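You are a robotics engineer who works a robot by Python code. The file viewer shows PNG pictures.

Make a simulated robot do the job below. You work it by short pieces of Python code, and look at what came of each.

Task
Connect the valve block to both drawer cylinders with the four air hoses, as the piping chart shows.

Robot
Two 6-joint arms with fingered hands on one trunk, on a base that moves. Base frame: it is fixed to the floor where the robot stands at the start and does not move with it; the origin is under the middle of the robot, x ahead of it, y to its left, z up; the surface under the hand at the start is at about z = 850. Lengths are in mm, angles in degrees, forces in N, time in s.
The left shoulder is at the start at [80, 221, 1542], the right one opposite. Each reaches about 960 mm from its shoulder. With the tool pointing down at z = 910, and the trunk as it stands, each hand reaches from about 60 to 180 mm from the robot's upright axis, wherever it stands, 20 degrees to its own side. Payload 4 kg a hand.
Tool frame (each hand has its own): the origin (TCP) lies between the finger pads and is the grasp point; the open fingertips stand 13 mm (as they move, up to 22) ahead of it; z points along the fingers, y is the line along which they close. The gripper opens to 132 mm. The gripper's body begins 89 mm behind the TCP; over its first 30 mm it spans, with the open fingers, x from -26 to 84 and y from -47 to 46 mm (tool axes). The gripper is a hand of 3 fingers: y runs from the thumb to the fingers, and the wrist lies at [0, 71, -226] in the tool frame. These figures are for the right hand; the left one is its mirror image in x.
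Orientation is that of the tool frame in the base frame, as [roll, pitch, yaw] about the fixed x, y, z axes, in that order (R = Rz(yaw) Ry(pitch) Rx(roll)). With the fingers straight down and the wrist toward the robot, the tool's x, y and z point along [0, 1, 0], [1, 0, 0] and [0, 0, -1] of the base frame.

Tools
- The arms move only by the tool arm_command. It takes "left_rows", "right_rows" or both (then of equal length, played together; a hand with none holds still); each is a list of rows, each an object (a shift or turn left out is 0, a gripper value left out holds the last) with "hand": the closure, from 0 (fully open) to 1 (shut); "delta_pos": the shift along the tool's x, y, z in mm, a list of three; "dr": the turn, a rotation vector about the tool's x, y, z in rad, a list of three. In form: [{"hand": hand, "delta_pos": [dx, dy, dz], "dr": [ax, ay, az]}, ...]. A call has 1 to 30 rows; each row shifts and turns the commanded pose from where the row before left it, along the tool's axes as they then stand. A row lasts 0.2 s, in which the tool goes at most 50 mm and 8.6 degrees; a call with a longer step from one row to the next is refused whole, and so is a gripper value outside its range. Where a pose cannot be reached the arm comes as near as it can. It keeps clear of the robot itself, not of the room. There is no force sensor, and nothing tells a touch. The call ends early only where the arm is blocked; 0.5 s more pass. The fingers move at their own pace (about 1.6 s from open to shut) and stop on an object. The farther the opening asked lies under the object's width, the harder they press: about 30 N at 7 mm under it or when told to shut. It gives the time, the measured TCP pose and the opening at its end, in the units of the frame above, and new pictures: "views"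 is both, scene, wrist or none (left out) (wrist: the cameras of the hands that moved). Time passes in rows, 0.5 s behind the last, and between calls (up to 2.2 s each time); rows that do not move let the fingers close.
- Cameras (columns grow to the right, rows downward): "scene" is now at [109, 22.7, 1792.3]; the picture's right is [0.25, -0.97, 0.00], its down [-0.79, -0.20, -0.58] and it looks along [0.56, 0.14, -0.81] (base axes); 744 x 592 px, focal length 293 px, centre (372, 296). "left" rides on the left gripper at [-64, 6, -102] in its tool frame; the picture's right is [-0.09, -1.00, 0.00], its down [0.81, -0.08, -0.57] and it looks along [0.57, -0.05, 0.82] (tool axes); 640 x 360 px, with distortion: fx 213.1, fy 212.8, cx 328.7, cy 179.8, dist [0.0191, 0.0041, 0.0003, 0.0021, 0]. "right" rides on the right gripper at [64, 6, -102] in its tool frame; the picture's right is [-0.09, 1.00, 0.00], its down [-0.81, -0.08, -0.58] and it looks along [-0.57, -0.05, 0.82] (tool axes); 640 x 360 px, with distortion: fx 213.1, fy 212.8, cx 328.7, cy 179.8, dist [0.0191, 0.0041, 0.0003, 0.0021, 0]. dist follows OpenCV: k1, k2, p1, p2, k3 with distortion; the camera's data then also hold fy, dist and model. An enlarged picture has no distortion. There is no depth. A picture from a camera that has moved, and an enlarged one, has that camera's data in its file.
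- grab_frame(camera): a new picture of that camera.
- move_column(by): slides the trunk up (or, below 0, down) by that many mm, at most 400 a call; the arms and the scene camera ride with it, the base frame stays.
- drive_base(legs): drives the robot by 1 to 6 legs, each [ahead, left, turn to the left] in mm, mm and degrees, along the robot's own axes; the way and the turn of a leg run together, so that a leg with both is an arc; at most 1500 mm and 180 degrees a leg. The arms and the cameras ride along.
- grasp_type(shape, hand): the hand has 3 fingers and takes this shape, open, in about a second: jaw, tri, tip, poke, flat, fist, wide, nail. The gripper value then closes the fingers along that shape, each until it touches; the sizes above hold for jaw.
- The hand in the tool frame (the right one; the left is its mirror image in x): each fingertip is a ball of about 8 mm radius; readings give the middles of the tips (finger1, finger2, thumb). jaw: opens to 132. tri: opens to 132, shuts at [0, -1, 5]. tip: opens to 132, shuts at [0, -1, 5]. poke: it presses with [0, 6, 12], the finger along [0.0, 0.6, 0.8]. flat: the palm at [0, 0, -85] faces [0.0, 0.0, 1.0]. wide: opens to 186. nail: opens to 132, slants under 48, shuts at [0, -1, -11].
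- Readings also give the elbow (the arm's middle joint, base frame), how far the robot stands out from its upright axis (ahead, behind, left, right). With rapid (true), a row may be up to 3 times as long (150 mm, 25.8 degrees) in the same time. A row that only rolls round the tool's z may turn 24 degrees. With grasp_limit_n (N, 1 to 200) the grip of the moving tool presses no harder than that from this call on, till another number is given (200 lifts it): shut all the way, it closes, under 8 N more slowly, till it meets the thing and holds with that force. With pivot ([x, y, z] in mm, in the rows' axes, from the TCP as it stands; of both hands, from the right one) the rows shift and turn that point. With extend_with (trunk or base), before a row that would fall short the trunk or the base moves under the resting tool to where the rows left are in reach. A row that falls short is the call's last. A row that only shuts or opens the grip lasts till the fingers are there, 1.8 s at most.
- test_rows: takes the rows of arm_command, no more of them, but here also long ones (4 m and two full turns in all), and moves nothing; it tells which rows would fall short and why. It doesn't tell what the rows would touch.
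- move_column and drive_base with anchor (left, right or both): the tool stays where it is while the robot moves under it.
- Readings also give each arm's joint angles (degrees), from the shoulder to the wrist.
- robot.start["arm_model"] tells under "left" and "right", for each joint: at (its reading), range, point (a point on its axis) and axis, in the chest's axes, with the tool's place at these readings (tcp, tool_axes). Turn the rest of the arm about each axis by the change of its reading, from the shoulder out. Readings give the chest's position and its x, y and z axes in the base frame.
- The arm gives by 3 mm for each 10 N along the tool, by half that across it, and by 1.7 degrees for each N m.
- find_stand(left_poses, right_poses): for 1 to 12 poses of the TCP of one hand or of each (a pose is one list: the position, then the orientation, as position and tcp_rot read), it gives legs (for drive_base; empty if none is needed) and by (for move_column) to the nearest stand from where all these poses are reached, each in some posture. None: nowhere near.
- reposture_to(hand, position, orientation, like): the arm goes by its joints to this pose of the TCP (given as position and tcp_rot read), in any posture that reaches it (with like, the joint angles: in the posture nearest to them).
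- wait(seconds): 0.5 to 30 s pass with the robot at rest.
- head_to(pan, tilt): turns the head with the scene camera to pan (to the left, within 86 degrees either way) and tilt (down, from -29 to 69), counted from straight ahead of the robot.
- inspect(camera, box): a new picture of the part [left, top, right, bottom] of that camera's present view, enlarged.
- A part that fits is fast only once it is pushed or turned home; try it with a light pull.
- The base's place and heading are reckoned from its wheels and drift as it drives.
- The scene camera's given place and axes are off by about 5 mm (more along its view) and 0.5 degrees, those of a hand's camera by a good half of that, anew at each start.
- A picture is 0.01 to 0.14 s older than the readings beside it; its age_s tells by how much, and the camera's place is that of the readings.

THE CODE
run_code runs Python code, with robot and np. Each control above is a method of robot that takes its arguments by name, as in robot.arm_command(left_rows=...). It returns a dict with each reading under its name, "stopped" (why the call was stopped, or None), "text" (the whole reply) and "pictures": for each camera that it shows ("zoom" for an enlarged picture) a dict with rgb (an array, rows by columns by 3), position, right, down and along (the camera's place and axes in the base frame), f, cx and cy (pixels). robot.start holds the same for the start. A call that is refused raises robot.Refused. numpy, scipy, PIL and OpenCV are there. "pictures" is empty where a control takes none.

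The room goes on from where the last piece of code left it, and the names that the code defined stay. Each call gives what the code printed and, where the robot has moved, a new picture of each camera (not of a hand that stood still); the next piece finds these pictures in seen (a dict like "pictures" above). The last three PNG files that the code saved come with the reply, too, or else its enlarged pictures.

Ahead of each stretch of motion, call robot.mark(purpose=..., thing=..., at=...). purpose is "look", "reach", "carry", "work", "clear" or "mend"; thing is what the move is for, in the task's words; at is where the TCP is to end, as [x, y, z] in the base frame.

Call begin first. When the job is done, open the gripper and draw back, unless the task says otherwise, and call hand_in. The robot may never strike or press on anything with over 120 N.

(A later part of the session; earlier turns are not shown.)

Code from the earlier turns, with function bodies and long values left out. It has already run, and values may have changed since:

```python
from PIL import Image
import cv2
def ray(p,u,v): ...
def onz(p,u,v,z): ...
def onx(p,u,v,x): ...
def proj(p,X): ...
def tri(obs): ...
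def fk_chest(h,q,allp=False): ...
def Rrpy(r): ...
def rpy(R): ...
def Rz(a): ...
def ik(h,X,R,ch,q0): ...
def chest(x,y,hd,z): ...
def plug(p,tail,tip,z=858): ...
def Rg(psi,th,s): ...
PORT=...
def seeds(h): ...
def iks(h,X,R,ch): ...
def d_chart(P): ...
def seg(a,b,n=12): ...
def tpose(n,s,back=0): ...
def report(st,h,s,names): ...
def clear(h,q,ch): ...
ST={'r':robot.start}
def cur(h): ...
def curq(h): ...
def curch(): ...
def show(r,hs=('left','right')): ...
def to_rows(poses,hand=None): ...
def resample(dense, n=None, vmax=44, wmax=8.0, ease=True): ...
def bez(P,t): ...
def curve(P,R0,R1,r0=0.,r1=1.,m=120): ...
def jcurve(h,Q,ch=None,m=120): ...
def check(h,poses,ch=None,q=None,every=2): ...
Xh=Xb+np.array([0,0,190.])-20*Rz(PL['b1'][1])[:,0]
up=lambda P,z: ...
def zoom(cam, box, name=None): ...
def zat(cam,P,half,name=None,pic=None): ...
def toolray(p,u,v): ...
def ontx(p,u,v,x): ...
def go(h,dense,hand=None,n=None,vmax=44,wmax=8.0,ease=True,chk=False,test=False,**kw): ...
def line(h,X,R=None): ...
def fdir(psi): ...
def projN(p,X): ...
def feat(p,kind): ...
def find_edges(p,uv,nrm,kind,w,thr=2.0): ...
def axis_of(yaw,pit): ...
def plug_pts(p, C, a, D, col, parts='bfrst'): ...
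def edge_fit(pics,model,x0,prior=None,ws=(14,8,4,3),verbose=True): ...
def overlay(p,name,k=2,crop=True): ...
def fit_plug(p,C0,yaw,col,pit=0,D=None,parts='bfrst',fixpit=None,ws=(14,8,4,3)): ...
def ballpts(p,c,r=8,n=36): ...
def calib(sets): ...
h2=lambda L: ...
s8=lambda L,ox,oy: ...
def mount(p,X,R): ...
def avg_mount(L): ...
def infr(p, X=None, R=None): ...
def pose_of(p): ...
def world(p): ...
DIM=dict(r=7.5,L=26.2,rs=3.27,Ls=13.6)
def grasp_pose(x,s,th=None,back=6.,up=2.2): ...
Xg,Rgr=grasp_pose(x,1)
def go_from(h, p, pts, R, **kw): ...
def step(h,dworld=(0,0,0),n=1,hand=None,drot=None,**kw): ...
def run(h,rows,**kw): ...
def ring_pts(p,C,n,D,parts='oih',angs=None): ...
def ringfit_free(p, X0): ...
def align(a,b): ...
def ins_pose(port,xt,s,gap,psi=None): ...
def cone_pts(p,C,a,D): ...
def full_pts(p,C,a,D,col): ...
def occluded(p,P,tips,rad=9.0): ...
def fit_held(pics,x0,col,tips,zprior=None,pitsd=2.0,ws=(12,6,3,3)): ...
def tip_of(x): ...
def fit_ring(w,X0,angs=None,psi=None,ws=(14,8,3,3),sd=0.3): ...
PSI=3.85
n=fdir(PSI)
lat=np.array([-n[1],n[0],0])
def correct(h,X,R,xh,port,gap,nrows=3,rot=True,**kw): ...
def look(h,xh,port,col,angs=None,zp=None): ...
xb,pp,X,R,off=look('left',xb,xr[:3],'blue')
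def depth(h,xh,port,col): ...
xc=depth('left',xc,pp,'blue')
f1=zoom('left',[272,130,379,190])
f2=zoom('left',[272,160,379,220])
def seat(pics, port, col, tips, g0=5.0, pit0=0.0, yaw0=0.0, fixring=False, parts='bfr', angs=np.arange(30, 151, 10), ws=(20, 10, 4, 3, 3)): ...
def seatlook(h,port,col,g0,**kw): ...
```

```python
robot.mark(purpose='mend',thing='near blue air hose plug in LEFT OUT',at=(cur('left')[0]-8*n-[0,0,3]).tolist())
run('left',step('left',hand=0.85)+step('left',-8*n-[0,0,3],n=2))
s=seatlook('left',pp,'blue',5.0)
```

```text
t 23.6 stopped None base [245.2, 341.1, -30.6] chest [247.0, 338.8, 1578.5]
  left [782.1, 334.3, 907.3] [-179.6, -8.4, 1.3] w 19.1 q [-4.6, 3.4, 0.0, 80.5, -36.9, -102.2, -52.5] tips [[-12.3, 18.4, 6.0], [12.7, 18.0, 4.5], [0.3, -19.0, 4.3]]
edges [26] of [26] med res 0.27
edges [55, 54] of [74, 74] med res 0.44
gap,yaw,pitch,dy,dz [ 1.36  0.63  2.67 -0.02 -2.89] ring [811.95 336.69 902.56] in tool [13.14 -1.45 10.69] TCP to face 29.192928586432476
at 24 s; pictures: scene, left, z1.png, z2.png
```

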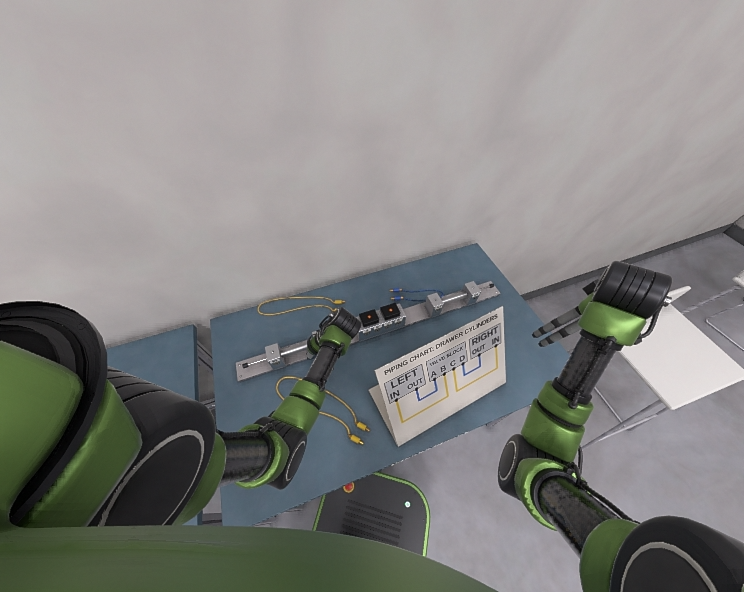

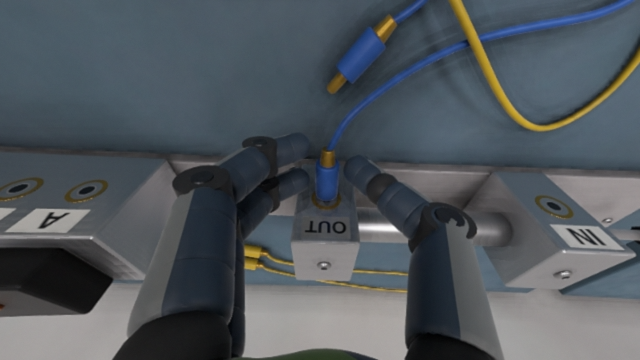

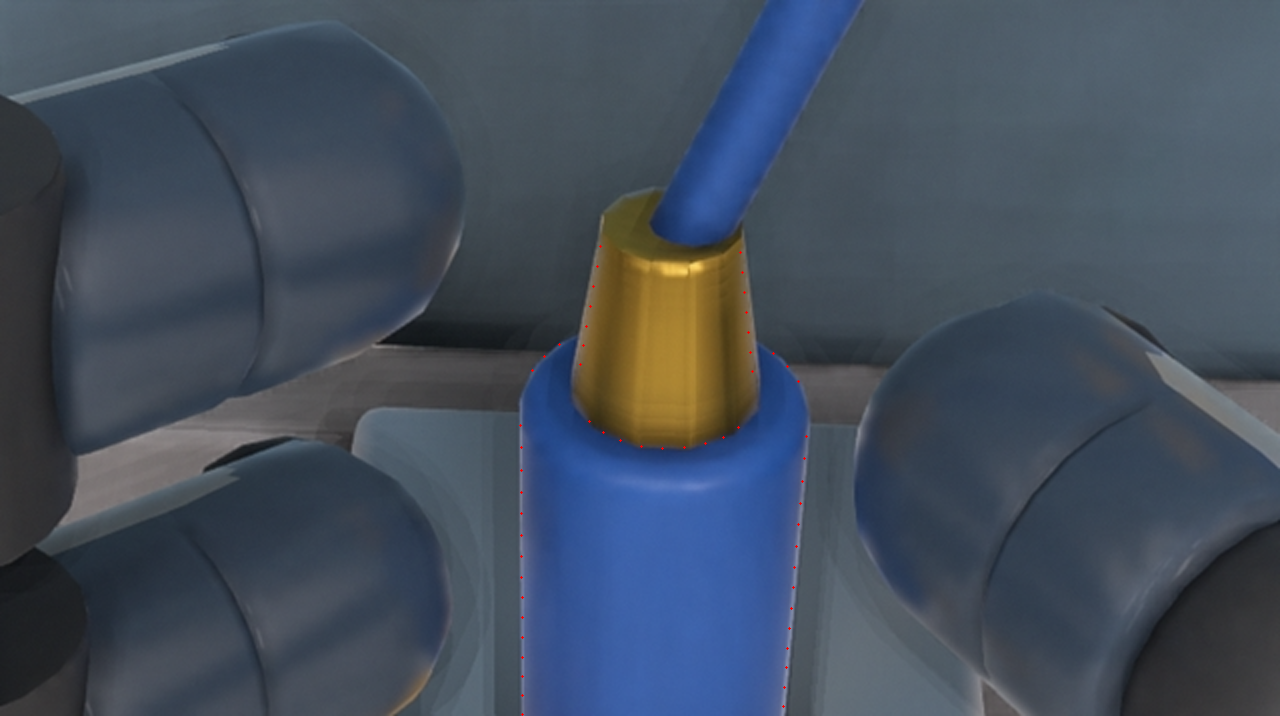

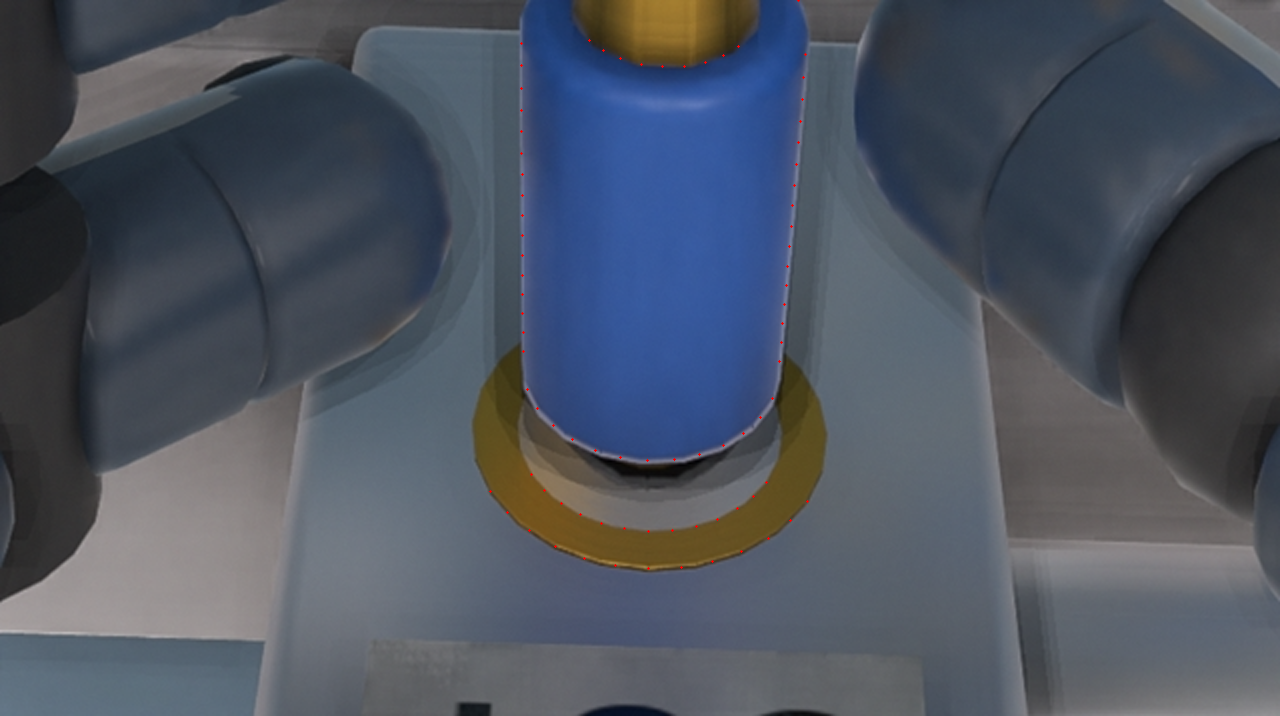

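```python
robot.mark(purpose='work',thing='near blue air hose plug into LEFT OUT',at=(cur('left')[0]+7*n).tolist())
run('left',step('left',hand=1.0)+step('left',7.5*n,n=2))
s=seatlook('left',pp,'blue',1.5)
```

```text
t 25.2 stopped None base [244.9, 341.1, -30.6] chest [244.5, 339.5, 1577.2]
  left [784.7, 335.6, 906.4] [-179.4, -8.1, 1.1] w 7.0 q [-4.0, 4.0, 0.0, 79.6, -36.9, -101.9, -53.2] tips [[-11.7, 10.6, 4.9], [11.2, 12.1, 5.0], [-0.2, -11.0, 2.8]]
edges [26] of [26] med res 0.23
edges [13, 26] of [41, 41] med res 0.52
gap,yaw,pitch,dy,dz [-2.16 -1.18 12.77 -0.26 -0.  ] ring [812.44 337.32 902.28] in tool [15.8  -0.62  9.26] TCP to face 27.745839708468203
at 25 s; pictures: scene, left, z1.png, z2.png
```

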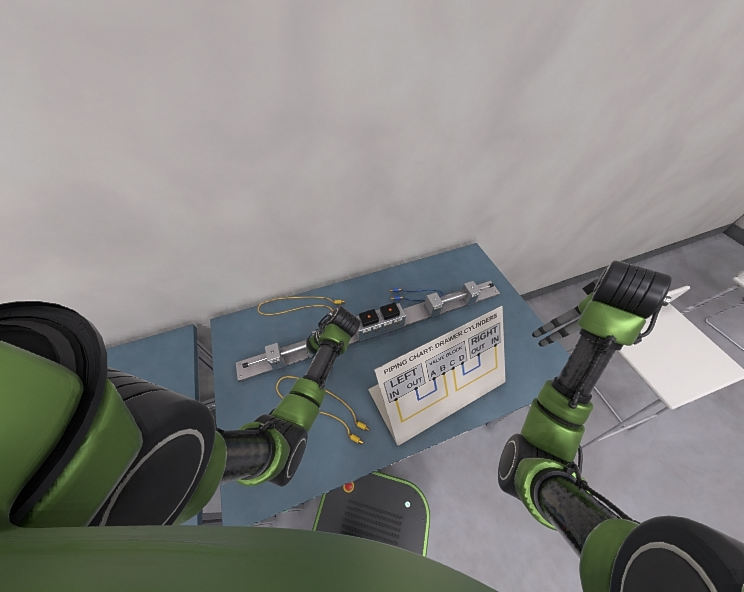

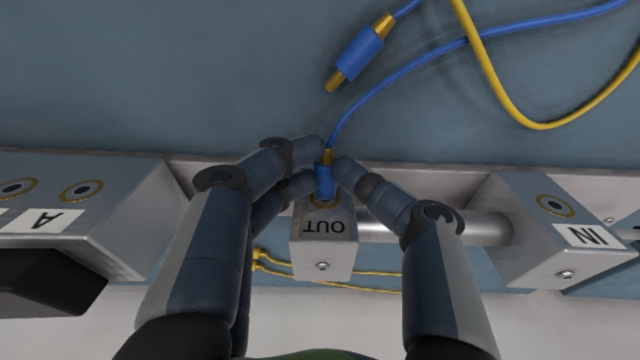

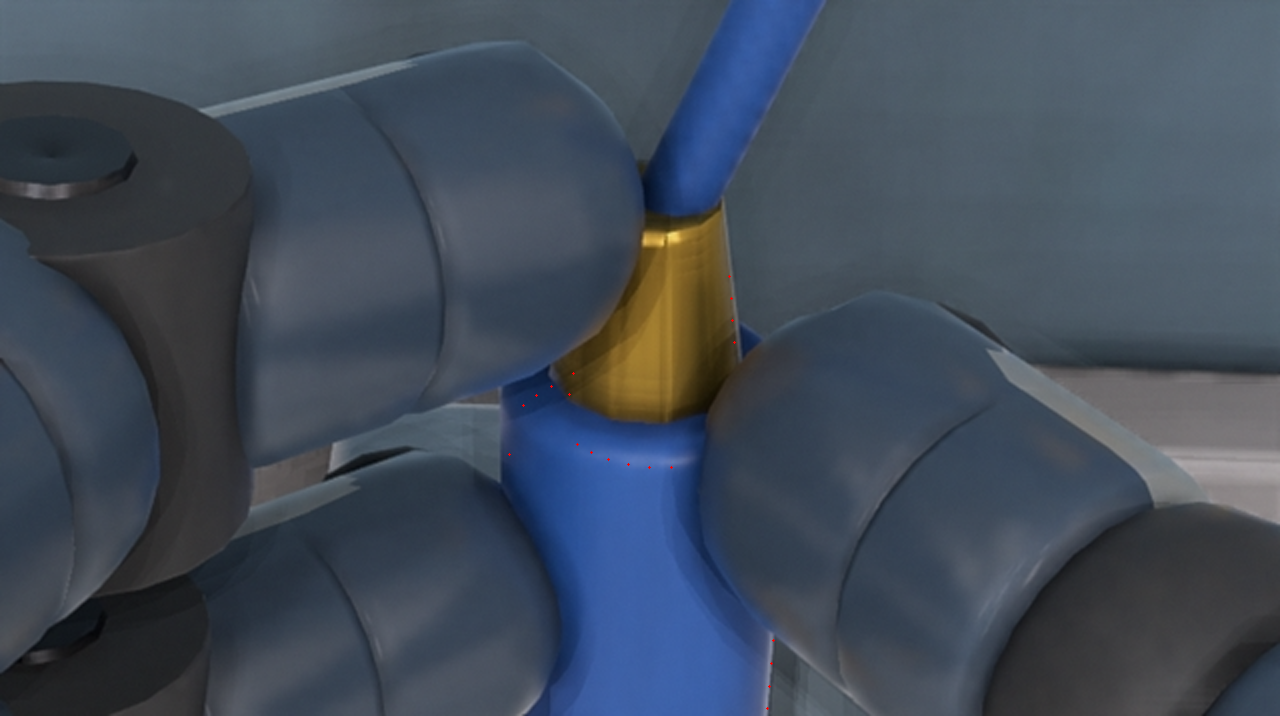

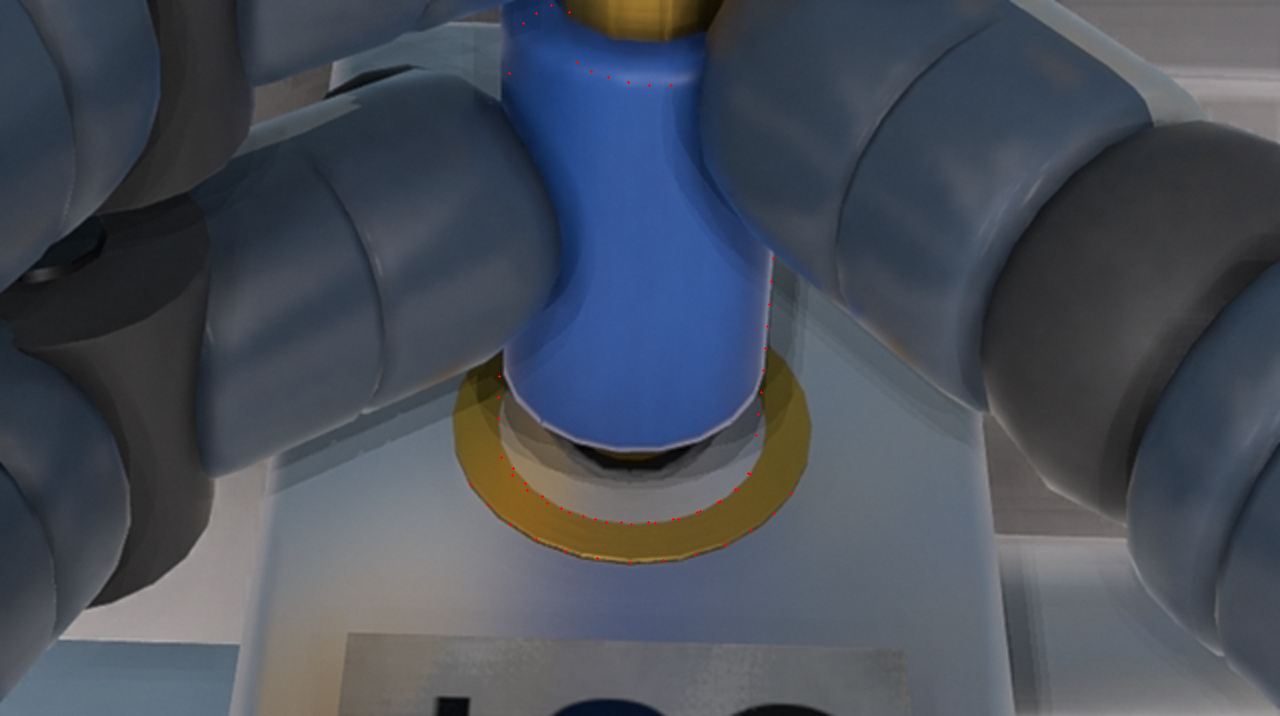

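```python
run('left',step('left',-9.0*n,n=3))
g1=zoom('left',[272,130,379,190],'z1.png');g2=zoom('left',[272,162,379,222],'z2.png')
Image.fromarray(cv2.resize(g2['rgb'],None,fx=2,fy=2,interpolation=cv2.INTER_CUBIC)).save('z2.png')
```

```text
t 26.2 stopped None base [245.5, 341.2, -30.6] chest [248.8, 339.1, 1578.4]
  left [783.5, 334.2, 906.9] [-179.7, -8.5, 1.2] w 7.4 q [-4.5, 3.3, 0.0, 80.7, -37.0, -102.2, -52.5] tips [[-11.4, 11.2, 5.2], [11.6, 12.6, 4.2], [0.1, -11.3, 4.3]]
at 26 s; pictures: scene, z1.png, z2.png
```

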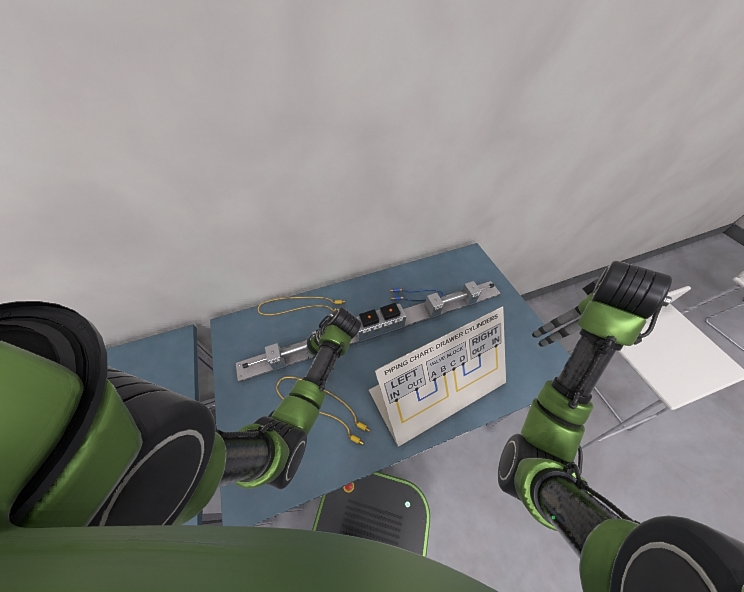

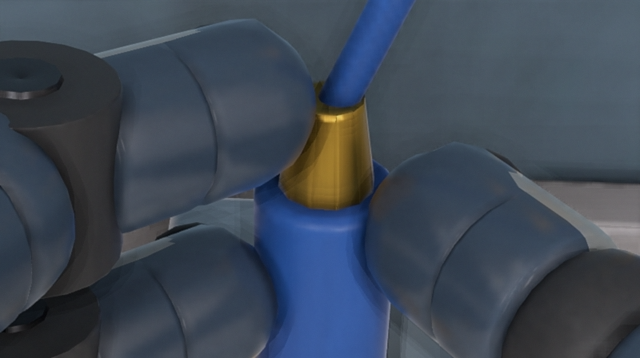

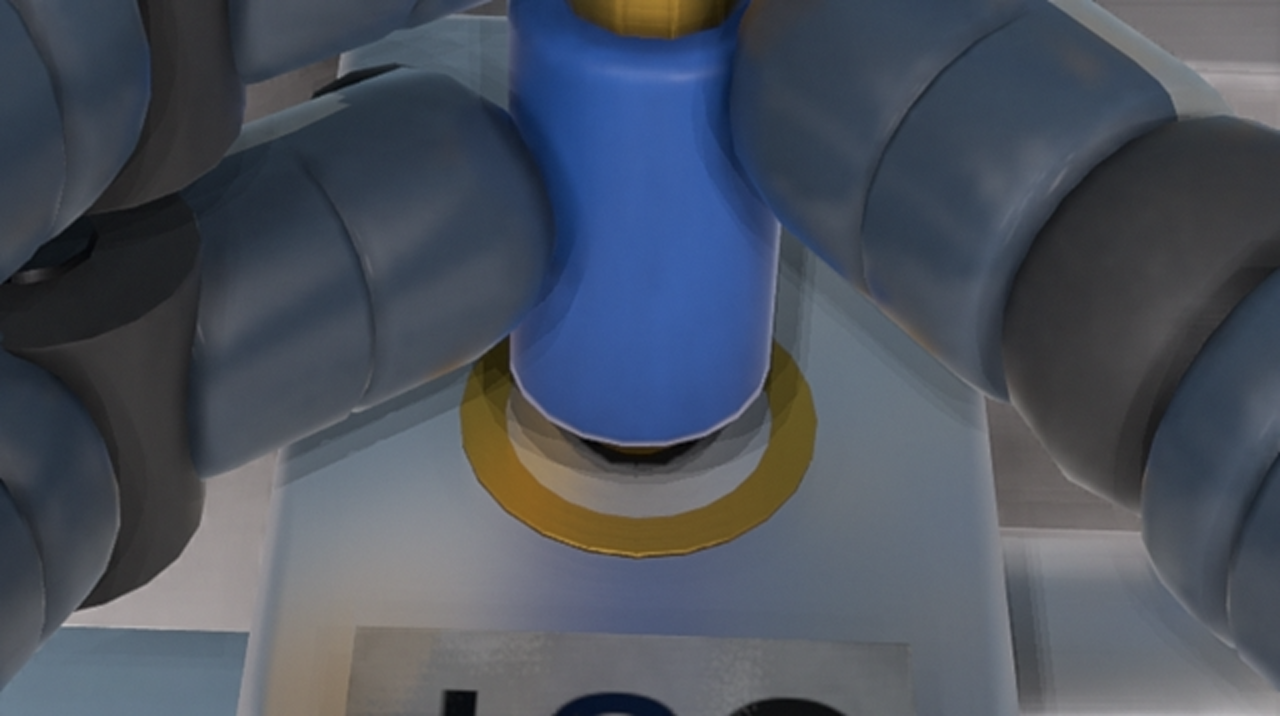

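```python
h1=zoom('left',[300,0,440,110],'z1.png');w=world(h1)
h2_=zoom('left',[300,0,640,191],'z2.png')
print(projN(w,[[727.5,373,857.5]]))
```

```text
[[431.53 154.49]]
at 26 s; pictures: z1.png, z2.png
```

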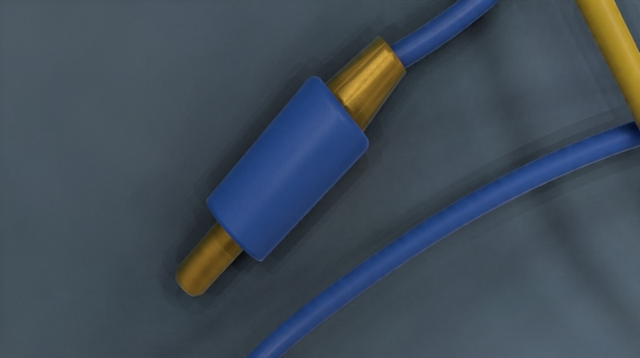

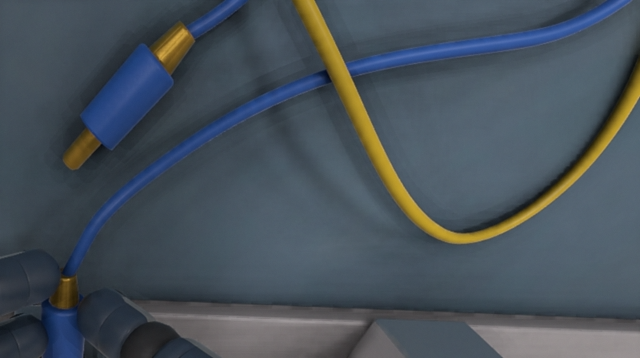

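```python
C0,yaw,L=plug(w,(397,50),(185,291),857.5);x2=fit_plug(w,C0,yaw,'blue',fixpit=0.05);print(C0,yaw,L,x2)
PORT['A']=np.array([823.8,176.7,901.6]);PORT['B']=np.array([826.5,136.8,901.6])
x2[:3]=C0
Xg,Rgr=grasp_pose(x2,1)
X,R=cur('left');Xh=Xg+[0,0,85]
robot.mark(purpose='clear',thing='near blue air hose plug in LEFT OUT',at=(X+[0,0,30]).tolist())
run('left',step('left',2.6*n)+step('left',hand=0.83))
robot.mark(purpose='reach',thing='near blue air hose, second plug',at=Xh.tolist())
X,R=cur('left')
go('left',curve([X,X+[-2,0,50],Xh+[10,0,12],Xh],R,Rgr,r0=0.25),hand=0.82,vmax=30)
i1=zat('left',x2[:3],130,'z1.png');i2=zat('scene',x2[:3],45,'z2.png')
```

```text
Traceback (most recent call last):
  File "code41", line 2, in <module>
    C0,yaw,L=plug(w,(397,50),(185,291),857.5);x2=fit_plug(w,C0,yaw,'blue',fixpit=0.05);print(C0,yaw,L,x2)
                                                 ~~~~~~~~^^^^^^^^^^^^^^^^^^^^^^^^^^^^^
  File "code22", line 81, in fit_plug
    return edge_fit([p],lambda p,x,j:plug_pts(p,x[:3],axis_of(x[3],x[4]),D,col,parts),np.r_[C0,yaw,pit],pr,ws)
  File "code22", line 69, in edge_fit
    s=least_squares(f,x,loss='soft_l1' if w>5 else 'cauchy',f_scale=1.0 if w>5 else 0.6,diff_step=None,x_scale=1.0);x=s.x
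  File "code22", line 66, in f
    out.append((((projN(p,model(p,x,j)[0])-E)*nn).sum(1))[ok])
                  ~~~~~~~~~~~~~~~~~~~~~~~~^~
ValueError: operands could not be broadcast together with shapes (74,2) (81,2)
at 26 s; pictures: none, as the robot has not moved
```

```python
def plug_pts(p,C,a,D,col,parts='bfrst'):
    v=np.array(p['position'])-C;va=v@a;e1=v-va*a;dist=np.linalg.norm(e1);e1/=dist;e2=np.cross(a,e1)
    P=[];N=[];K=[];r,L,rs,Ls=D['r'],D['L'],D['rs'],D['Ls'];fl=0.9
    def side(rad,ss,k):
        c=rad/dist
        for sg in(-1,1):
            n=e1*c+sg*e2*np.sqrt(1-c*c)
            for s in ss: P.append(C+a*s+rad*n);N.append(n);K.append(k)
    def rim(s,sga,rad,f,angs,k):
        for an in np.radians(angs):
            n=e1*np.cos(an)+e2*np.sin(an);c0=C+a*(s-sga*f)+n*(rad-f)
            w=np.array(p['position'])-c0;m=n*(w@a)-a*(w@n);m/=np.linalg.norm(m)
            if m@(n+sga*a)<0: m=-m
            P.append(c0+f*m);N.append(m);K.append(k)
    if 'b' in parts: side(r,np.linspace(-L/2+2,L/2-2,16),col)
    sym=lambda A:np.r_[A,-np.array(A)]
    A1=sym(np.linspace(36,72,6)) if col=='yel' else np.linspace(-72,72,12);A2=sym(np.linspace(106,130,6))
    if 'f' in parts: rim(L/2,1,r,fl,A1 if va<L/2 else A2,col)
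    if 'r' in parts: rim(-L/2,-1,r,fl,A2 if va<-L/2 else A1,col)
    hid=max(0,(L/2-va)/dist*r)
    if 's' in parts: side(rs,np.linspace(L/2+min(hid+1,9),L/2+Ls-2.5,8),'yel')
    if 't' in parts: rim(L/2+Ls,1,rs,1.2,np.linspace(-55,55,7) if va<L/2+Ls else np.linspace(125,235,7),'yel')
    return np.array(P),np.array(N),K
def fit_table(p,tail,tip,col,z=857.6):
    w=world(p);C0,yaw,L=plug(w,tail,tip,z)
    x=edge_fit([w],lambda p,x,j:plug_pts(p,np.r_[x[:2],z],axis_of(x[2],0),DIM,col),np.r_[C0[:2],yaw]);return np.r_[x[:2],z,x[2],0]
x2=fit_table(h1,(397,50),(185,291),'blue');print(x2)
PORT['A']=np.array([823.8,176.7,901.6]);PORT['B']=np.array([826.5,136.8,901.6])
Xg,Rgr=grasp_pose(x2,1)
X,R=cur('left');Xh=Xg+[0,0,85]
robot.mark(purpose='clear',thing='near blue air hose plug in LEFT OUT',at=(X+[0,0,30]).tolist())
run('left',step('left',2.6*n)+step('left',hand=0.83))
robot.mark(purpose='reach',thing='near blue air hose, second plug',at=Xh.tolist())
X,R=cur('left')
go('left',curve([X,X+[-2,0,50],Xh+[10,0,12],Xh],R,Rgr,r0=0.25),hand=0.82,vmax=30)
i1=zat('left',x2[:3],130,'z1.png');i2=zat('scene',x2[:3],45,'z2.png')
```

```text
edges [79] of [79] med res 0.26
[733.29 347.96 857.6  -35.8    0.  ]
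t 27.5 stopped None base [245.1, 341.1, -30.6] chest [246.9, 339.2, 1577.4]
  left [785.5, 335.0, 907.8] [-179.7, -8.4, 1.2] w 21.6 q [-4.4, 3.5, 0.0, 80.2, -36.9, -102.0, -52.6] tips [[-12.1, 19.7, 6.5], [12.2, 18.6, 4.8], [-0.4, -19.4, 3.6]]
t 29.7 stopped None base [245.2, 341.1, -30.6] chest [246.5, 339.5, 1577.4]
  left [726.1, 350.4, 947.6] [179.9, -7.0, -35.8] w 22.0 q [-6.8, -12.9, 0.0, 104.2, -40.2, -86.6, -85.0] tips [[-12.1, 19.7, 6.5], [12.3, 18.1, 7.0], [-0.4, -19.4, 3.6]]
at 30 s; pictures: scene, left, z1.png, z2.png
```

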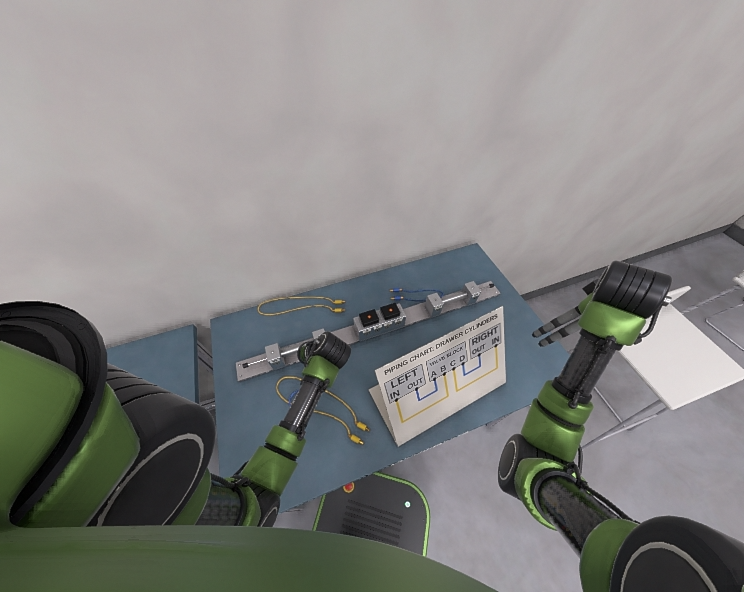

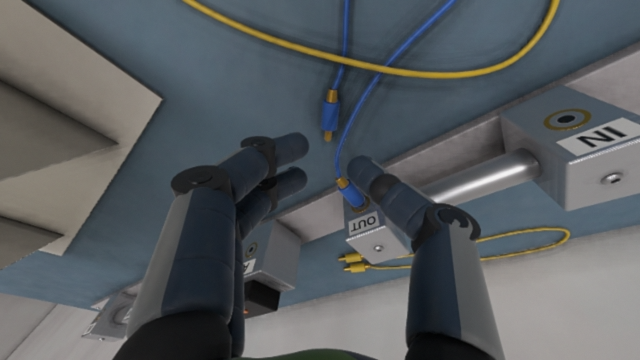

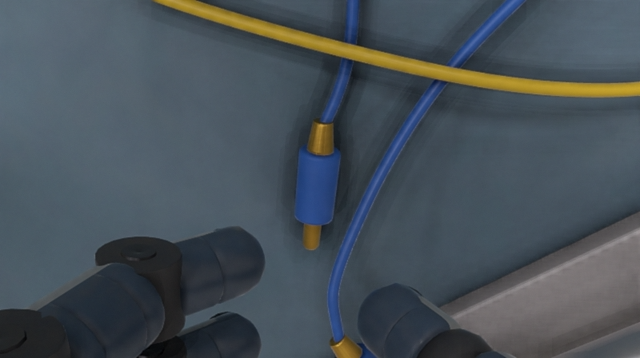

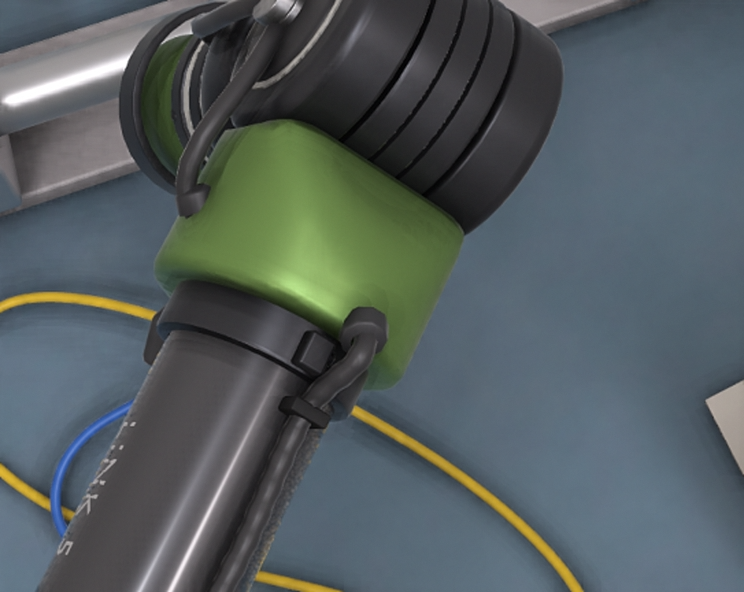

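```python
def polyl(P,m=200):
    from scipy.interpolate import splprep,splev
    tck,u=splprep(np.array(P,float).T,s=0,k=2);return np.array(splev(np.linspace(0,1,m),tck)).T
wa,wb=world(i1),world(h2_)
A_=polyl([(337,340),(335,300),(345,255),(365,205),(395,148),(440,85),(515,0)],14);B_=polyl([(72,270),(88,235),(125,192),(180,148),(250,108),(330,75),(450,50),(560,30),(630,0)])
x2=fit_table(i1,(323,128),(311,247),'blue');print(x2)
Xg,Rgr=grasp_pose(x2,1);f=fdir(x2[3]);l=np.array([-f[1],f[0],0])
for u,v in A_:
    best=min(((tri([(wa,u,v),(wb,*b)])) for b in B_),key=lambda t:t[1][0]+(100 if not 845<t[0][2]<915 else 0))
    P=best[0];print(P,best[1],'along,left,up',(P-Xg)@f,(P-Xg)@l,P[2]-850)
i3=zat('left',PORT['LOUT']-15*n,54,'z1.png')
```

```text
edges [79] of [79] med res 0.24
[733.81 347.61 857.6  -35.84   0.  ]
[769.13 334.96 902.85] [0.7, 0.7] along,left,up 42.57607447665241 10.928217420803477 52.85092784190158
[762.86 338.03 894.96] [0.1, 0.1] along,left,up 35.69550272914921 9.741092719987256 44.96313327348878
[756.2  343.5  888.58] [0.0, 0.0] along,left,up 27.094542013332006 10.276696786722361 38.57552638405889
[750.11 350.41 883.03] [0.0, 0.0] along,left,up 18.109296474887863 12.309966400161942 33.025007272611106
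[745.39 357.67 876.87] [0.1, 0.1] along,left,up 10.033079068461296 15.431725613847316 26.86784269912846
[739.76 365.61 873.39] [0.0, 0.0] along,left,up 0.8198110108112697 18.575619309313836 23.394458562651494
[735.22 373.55 869.4 ] [0.1, 0.1] along,left,up -7.5072324780079205 22.349109038837828 19.404311485064227
[730.9  381.64 866.41] [0.0, 0.0] along,left,up -15.741102773068604 26.375900977373096 16.40577425012134
[729.02 389.76 859.17] [0.0, 0.0] along,left,up -22.027890559786957 31.85786581457029 9.168871113223872
[728.56 398.35 848.86] [0.0, 0.0] along,left,up -27.43021036217856 38.54852483681365 -1.138412052576541
[711.57 403.83 887.58] [0.0, 0.0] along,left,up -44.40505397106846 33.045237280503734 37.58121287626216
[712.55 411.6  876.18] [0.0, 0.0] along,left,up -48.16608646254882 39.91649859323842 26.184532858205444
[712.59 419.57 867.93] [0.0, 0.0] along,left,up -52.80612584111397 46.40189699466079 17.927224959969635
[711.9  427.42 862.53] [0.0, 0.0] along,left,up -57.952811017585745 52.35915796741985 12.53008449599713
at 30 s; pictures: z1.png
```

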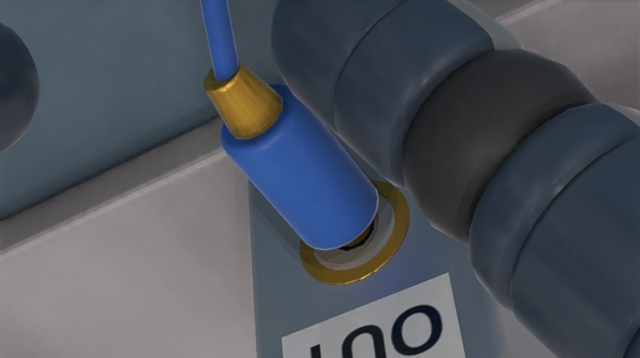

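```python
TH=4.5
Xg,Rgr=grasp_pose(x2,1,up=1.9);print(Xg)
xt0=np.array([6,-0.7,8.2,-2,TH+1.5])
for nm in ('A','B'):
    for g in (14,-8):
        Xi,Ri=ins_pose(PORT[nm],xt0,1,g);q,e=ik('left',Xi,Ri,curch(),[-17,24,0,56,-30,-108,-38]);print(nm,q,e,clear('left',q,curch()))
X0,R0=pose_of(i1)
robot.mark(purpose='reach',thing='near blue air hose, second plug',at=Xg.tolist())
W=[X0,Xg-15*l+[0,0,45],Xg-15*l+[0,0,22],Xg-14*l+[0,0,14.5],Xg-6*l+[0,0,11.5],Xg-0.5*l+[0,0,6],Xg+[0,0,1.0]]
P=[(W[0],R0),(0.5*(W[0]+W[1])-2*l,Rgr)]+[(w_,Rgr) for w_ in W[1:]]
run('left',to_rows(P))
j1=zoom('left',[268,125,392,215],'z1.png');w=world(j1);print(fit_plug(w,x2[:3],x2[3],'blue',fixpit=0.05))
```

```text
[728.37 350.93 863.89]
A [ -18.77   24.08    0.     52.16  -28.62 -104.93  -36.93] 3.837054276582337e-13 ('fore', 25, array([ 544.,  347., 1251.]))
A [ -16.84   27.22    0.     47.09  -29.28 -102.33  -37.64] 4.638968413524044e-13 ('fore', 39, array([ 561.,  338., 1262.]))
B [ -21.29   32.43    0.     38.26  -26.81 -101.14  -32.08] 2.7790384155656905e-13 ('fore', 39, array([ 566.,  306., 1282.]))
B [-19.42  37.     0.    30.02 -27.47 -97.07 -31.96] 3.7524103233078065e-13 ('fore', 58, array([ 587.,  293., 1302.]))
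t 31.4 stopped None base [245.2, 341.1, -30.6] chest [246.5, 339.5, 1577.4]
  left [727.7, 350.7, 866.0] [179.9, -4.5, -35.8] w 21.8 q [-6.4, -8.7, 0.0, 86.5, -41.2, -78.0, -78.1] tips [[-12.1, 19.7, 6.5], [12.3, 18.1, 7.0], [-0.4, -19.4, 3.6]]
edges [79] of [79] med res 0.27
[734.12 347.06 858.02 -35.    -0.  ]
at 32 s; pictures: scene, left, z1.png
```

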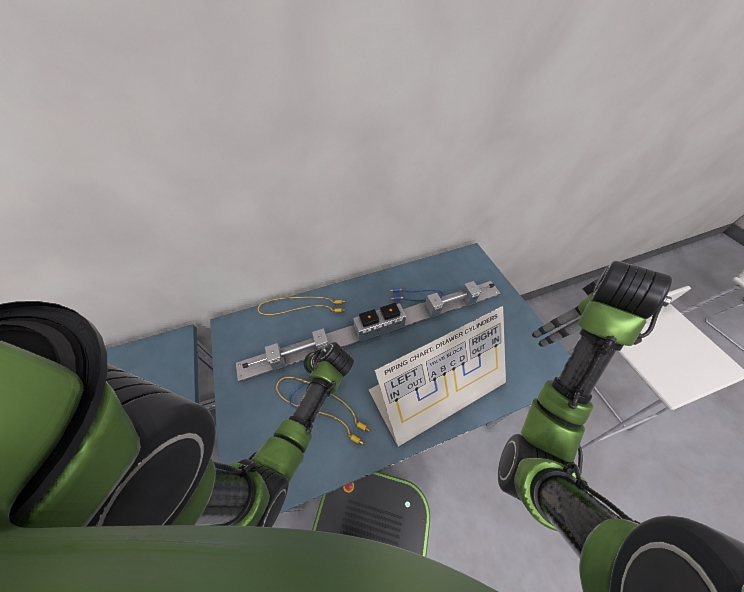

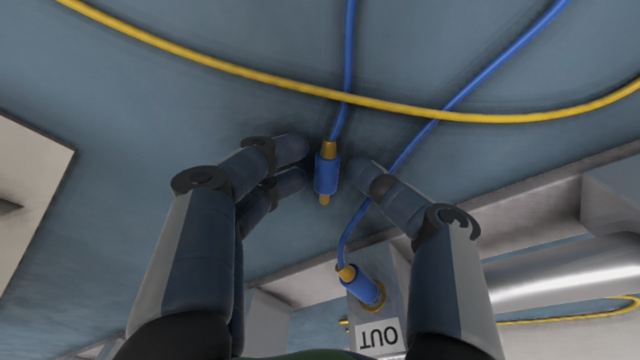

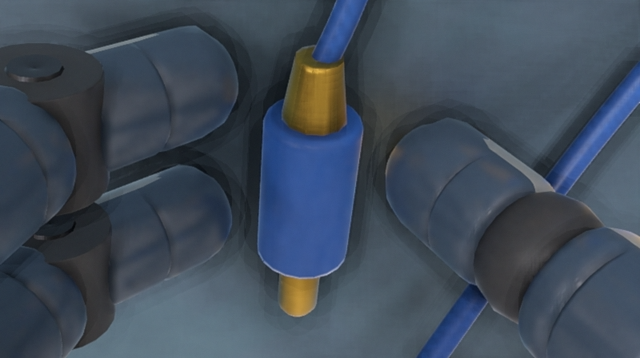

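```python
run('left',step('left',[0.3,-0.2,-0.6])+step('left',hand=1.0))
j2=zoom('left',[272,143,379,210]);tips=ST['r']['left_fingertips']
X,R=pose_of(j2);c=R.T@(np.r_[734.1,347.1,857.6]-X);print('expected',c)
xa,ts=fit_held([j2],np.r_[c,0,TH],'blue',tips);print(xa,tip_of(xa));overlay(ts[0],'z1.png')
```

```text
t 34.8 stopped None base [245.2, 341.1, -30.6] chest [246.0, 338.4, 1578.8]
  left [728.0, 350.5, 865.9] [179.9, -4.5, -35.8] w 8.9 q [-6.5, -8.7, 0.0, 86.4, -41.2, -77.9, -77.9] tips [[-11.3, 10.1, 5.2], [11.3, 11.0, 5.1], [0.1, -12.5, 2.8]]
expected [ 6.46 -0.82  9.16]
edges [59] of [60] med res 0.4
[ 7.48 -1.37  8.91 -3.41  3.73] [34.15 -2.97 10.66]
at 35 s; pictures: scene, left, z1.png
```

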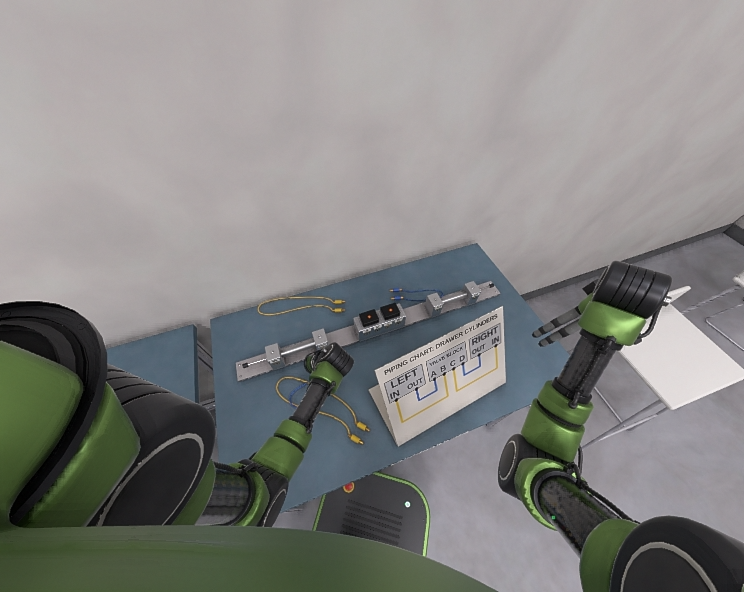

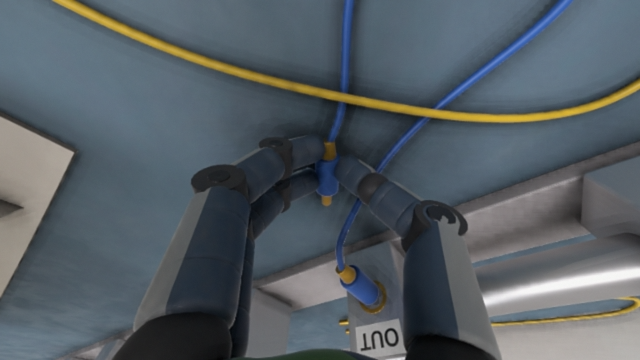

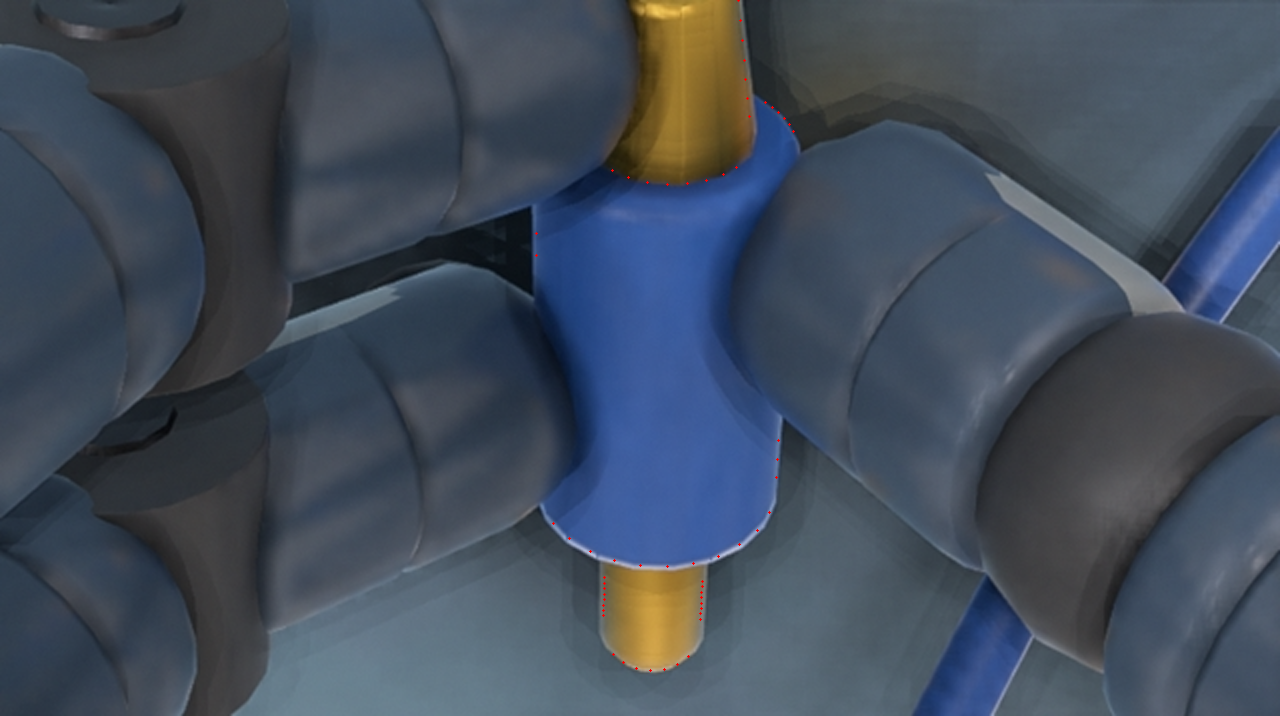

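```python
xp=xa+[0,0,0.8,0,1.2]
Xi,Ri=ins_pose(PORT['A'],xp,1,7);X,R=cur('left')
robot.mark(purpose='carry',thing='near blue air hose plug to valve port A',at=Xi.tolist())
dense=curve([X,X+[-3,-6,55],[738,255,930],Xi-24*n+[0,6,6],Xi],R,Ri,r0=0.15,r1=0.85)
go('left',dense,vmax=34,chk=True)
xb,pp,X,R,off=look('left',xp,PORT['A'],'blue')
```

```text
0 [728. 350. 866.] [-6, -8, 0, 85, -41, -77, -78] e 0.0 ('wr', 46)
2 [727. 340. 900.] [-7, -9, 0, 92, -40, -83, -81] e 0.0 ('wr', 34)
4 [734. 285. 927.] [-14, -1, 0, 88, -39, -98, -69] e 0.0 ('wr', 23)
6 [747. 221. 924.] [-18, 11, 0, 74, -34, -106, -53] e 0.0 ('fore', 13)
8 [771. 177. 913.] [-19, 23, 0, 55, -29, -106, -40] e 0.0 ('fore', 24)
9 [782. 173. 911.] [-18, 25, 0, 51, -29, -104, -39] e 0.0 ('fore', 31)
t 37.4 stopped None base [245.2, 341.1, -30.6] chest [247.7, 338.6, 1577.3]
  left [780.8, 174.6, 909.1] [-179.6, -5.0, 0.4] w 8.3 q [-18.5, 23.7, 0.0, 53.4, -29.3, -105.4, -39.3] tips [[-11.3, 10.1, 5.2], [12.0, 12.2, 5.9], [-0.4, -10.9, 2.9]]
edges [44, 30] of [60, 60] med res 0.47
edges [58] of [58] med res 0.27
held [ 6.87 -0.62  8.25 -3.16  3.6 ] tip [33.55 -2.09  9.93]
ring [824.74 177.79 901.5    3.88  -0.09] 29
port - tip (ahead,left,up) [ 9.1  -0.3  -1.48] axis yaw,pitch -0.28422282045914926 1.529224416859604
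at 37 s; pictures: scene, left, z2.png, z1.png
```

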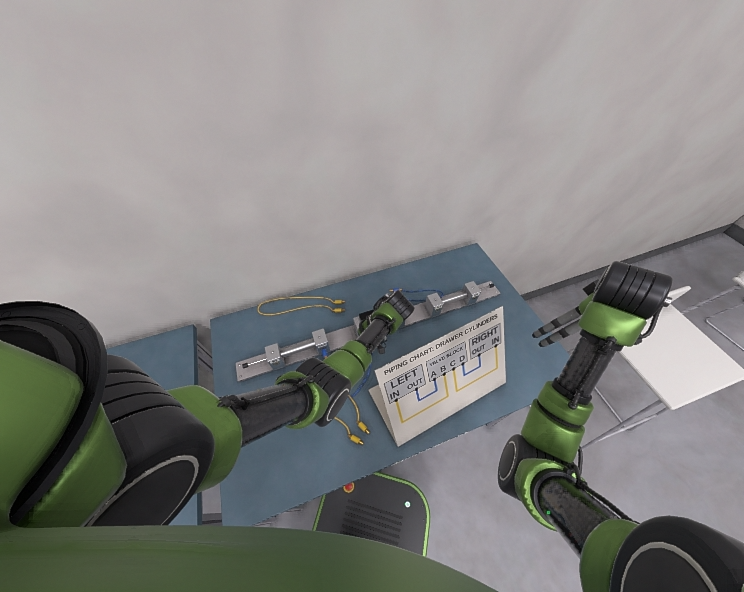

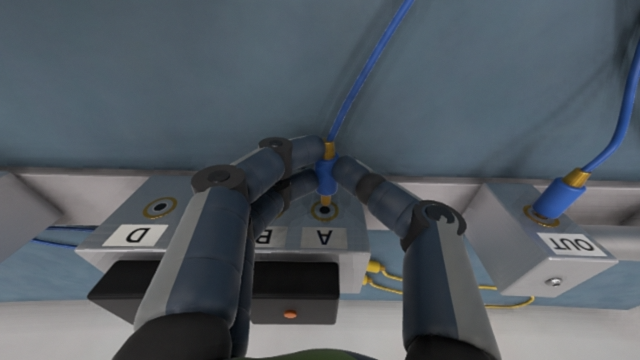

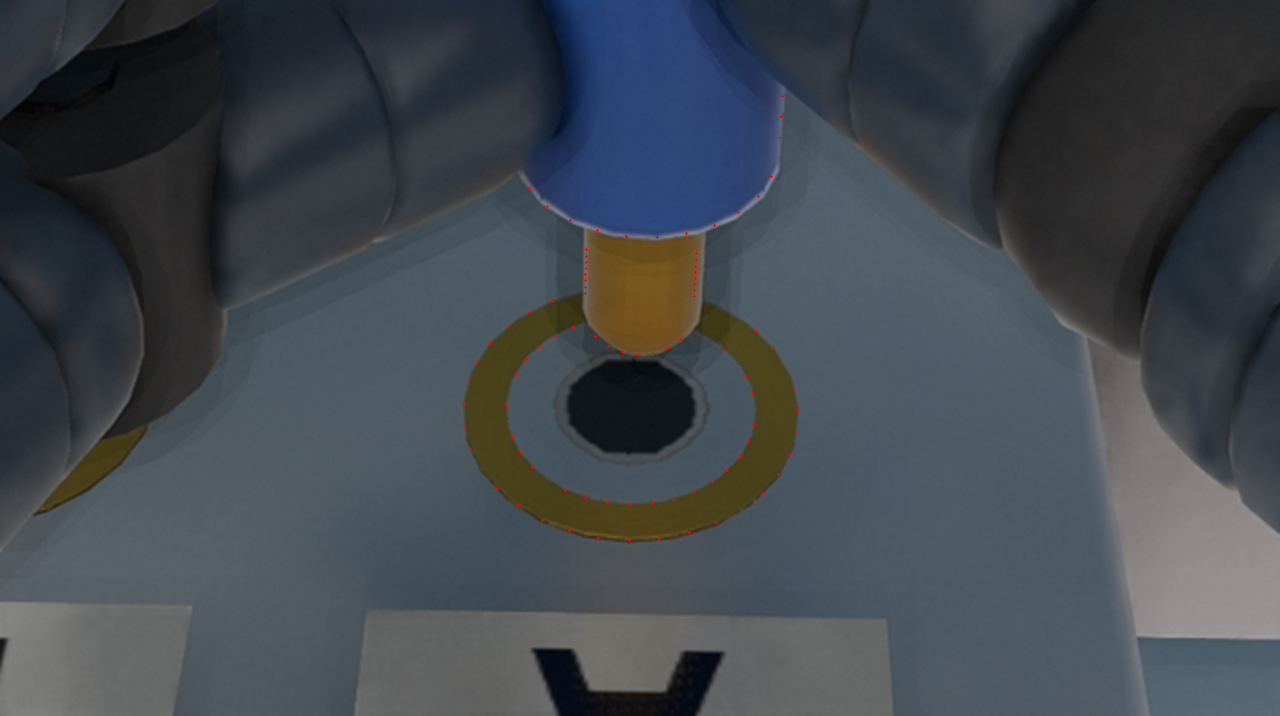

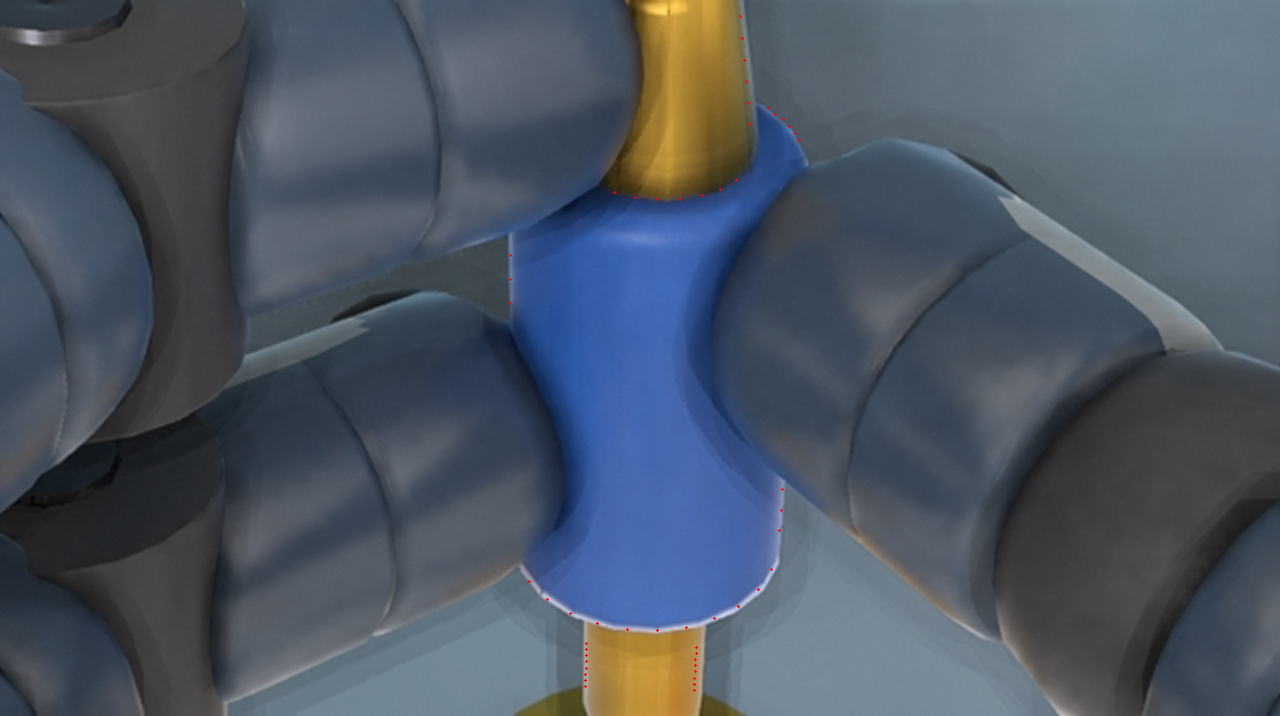

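```python
k1=zoom('left',[510,160,617,235],'z3.png')
robot.mark(purpose='work',thing='near blue air hose plug into valve port A',at=(X+17*n).tolist())
Xs=X.copy()
run('left',step('left',5*n-0.3*lat+[0,0,-0.9])+step('left',9.7*n,n=3))
s=seatlook('left',pp,'blue',7.5)
print('moved',(pose_of(zoom('left',[272,143,379,203]))[0]-Xs)@n)
```

```text
t 38.7 stopped None base [245.1, 341.1, -30.6] chest [246.3, 338.1, 1577.9]
  left [794.4, 174.8, 907.3] [-179.6, -5.0, 0.3] w 8.2 q [-17.3, 26.2, 0.0, 48.9, -29.5, -103.3, -39.4] tips [[-11.3, 10.1, 5.2], [11.9, 11.3, 6.1], [-0.4, -10.9, 2.9]]
edges [26] of [26] med res 0.21
edges [17, 12] of [36, 36] med res 0.19
gap,yaw,pitch,dy,dz [10.52  0.64 -0.59 -0.36 -0.01] ring [823.81 177.08 903.07] in tool [ 4.42 -0.49  5.16] TCP to face 28.616632796794836
moved 13.873623831527196
at 39 s; pictures: scene, left, z3.png, z1.png, z2.png
```

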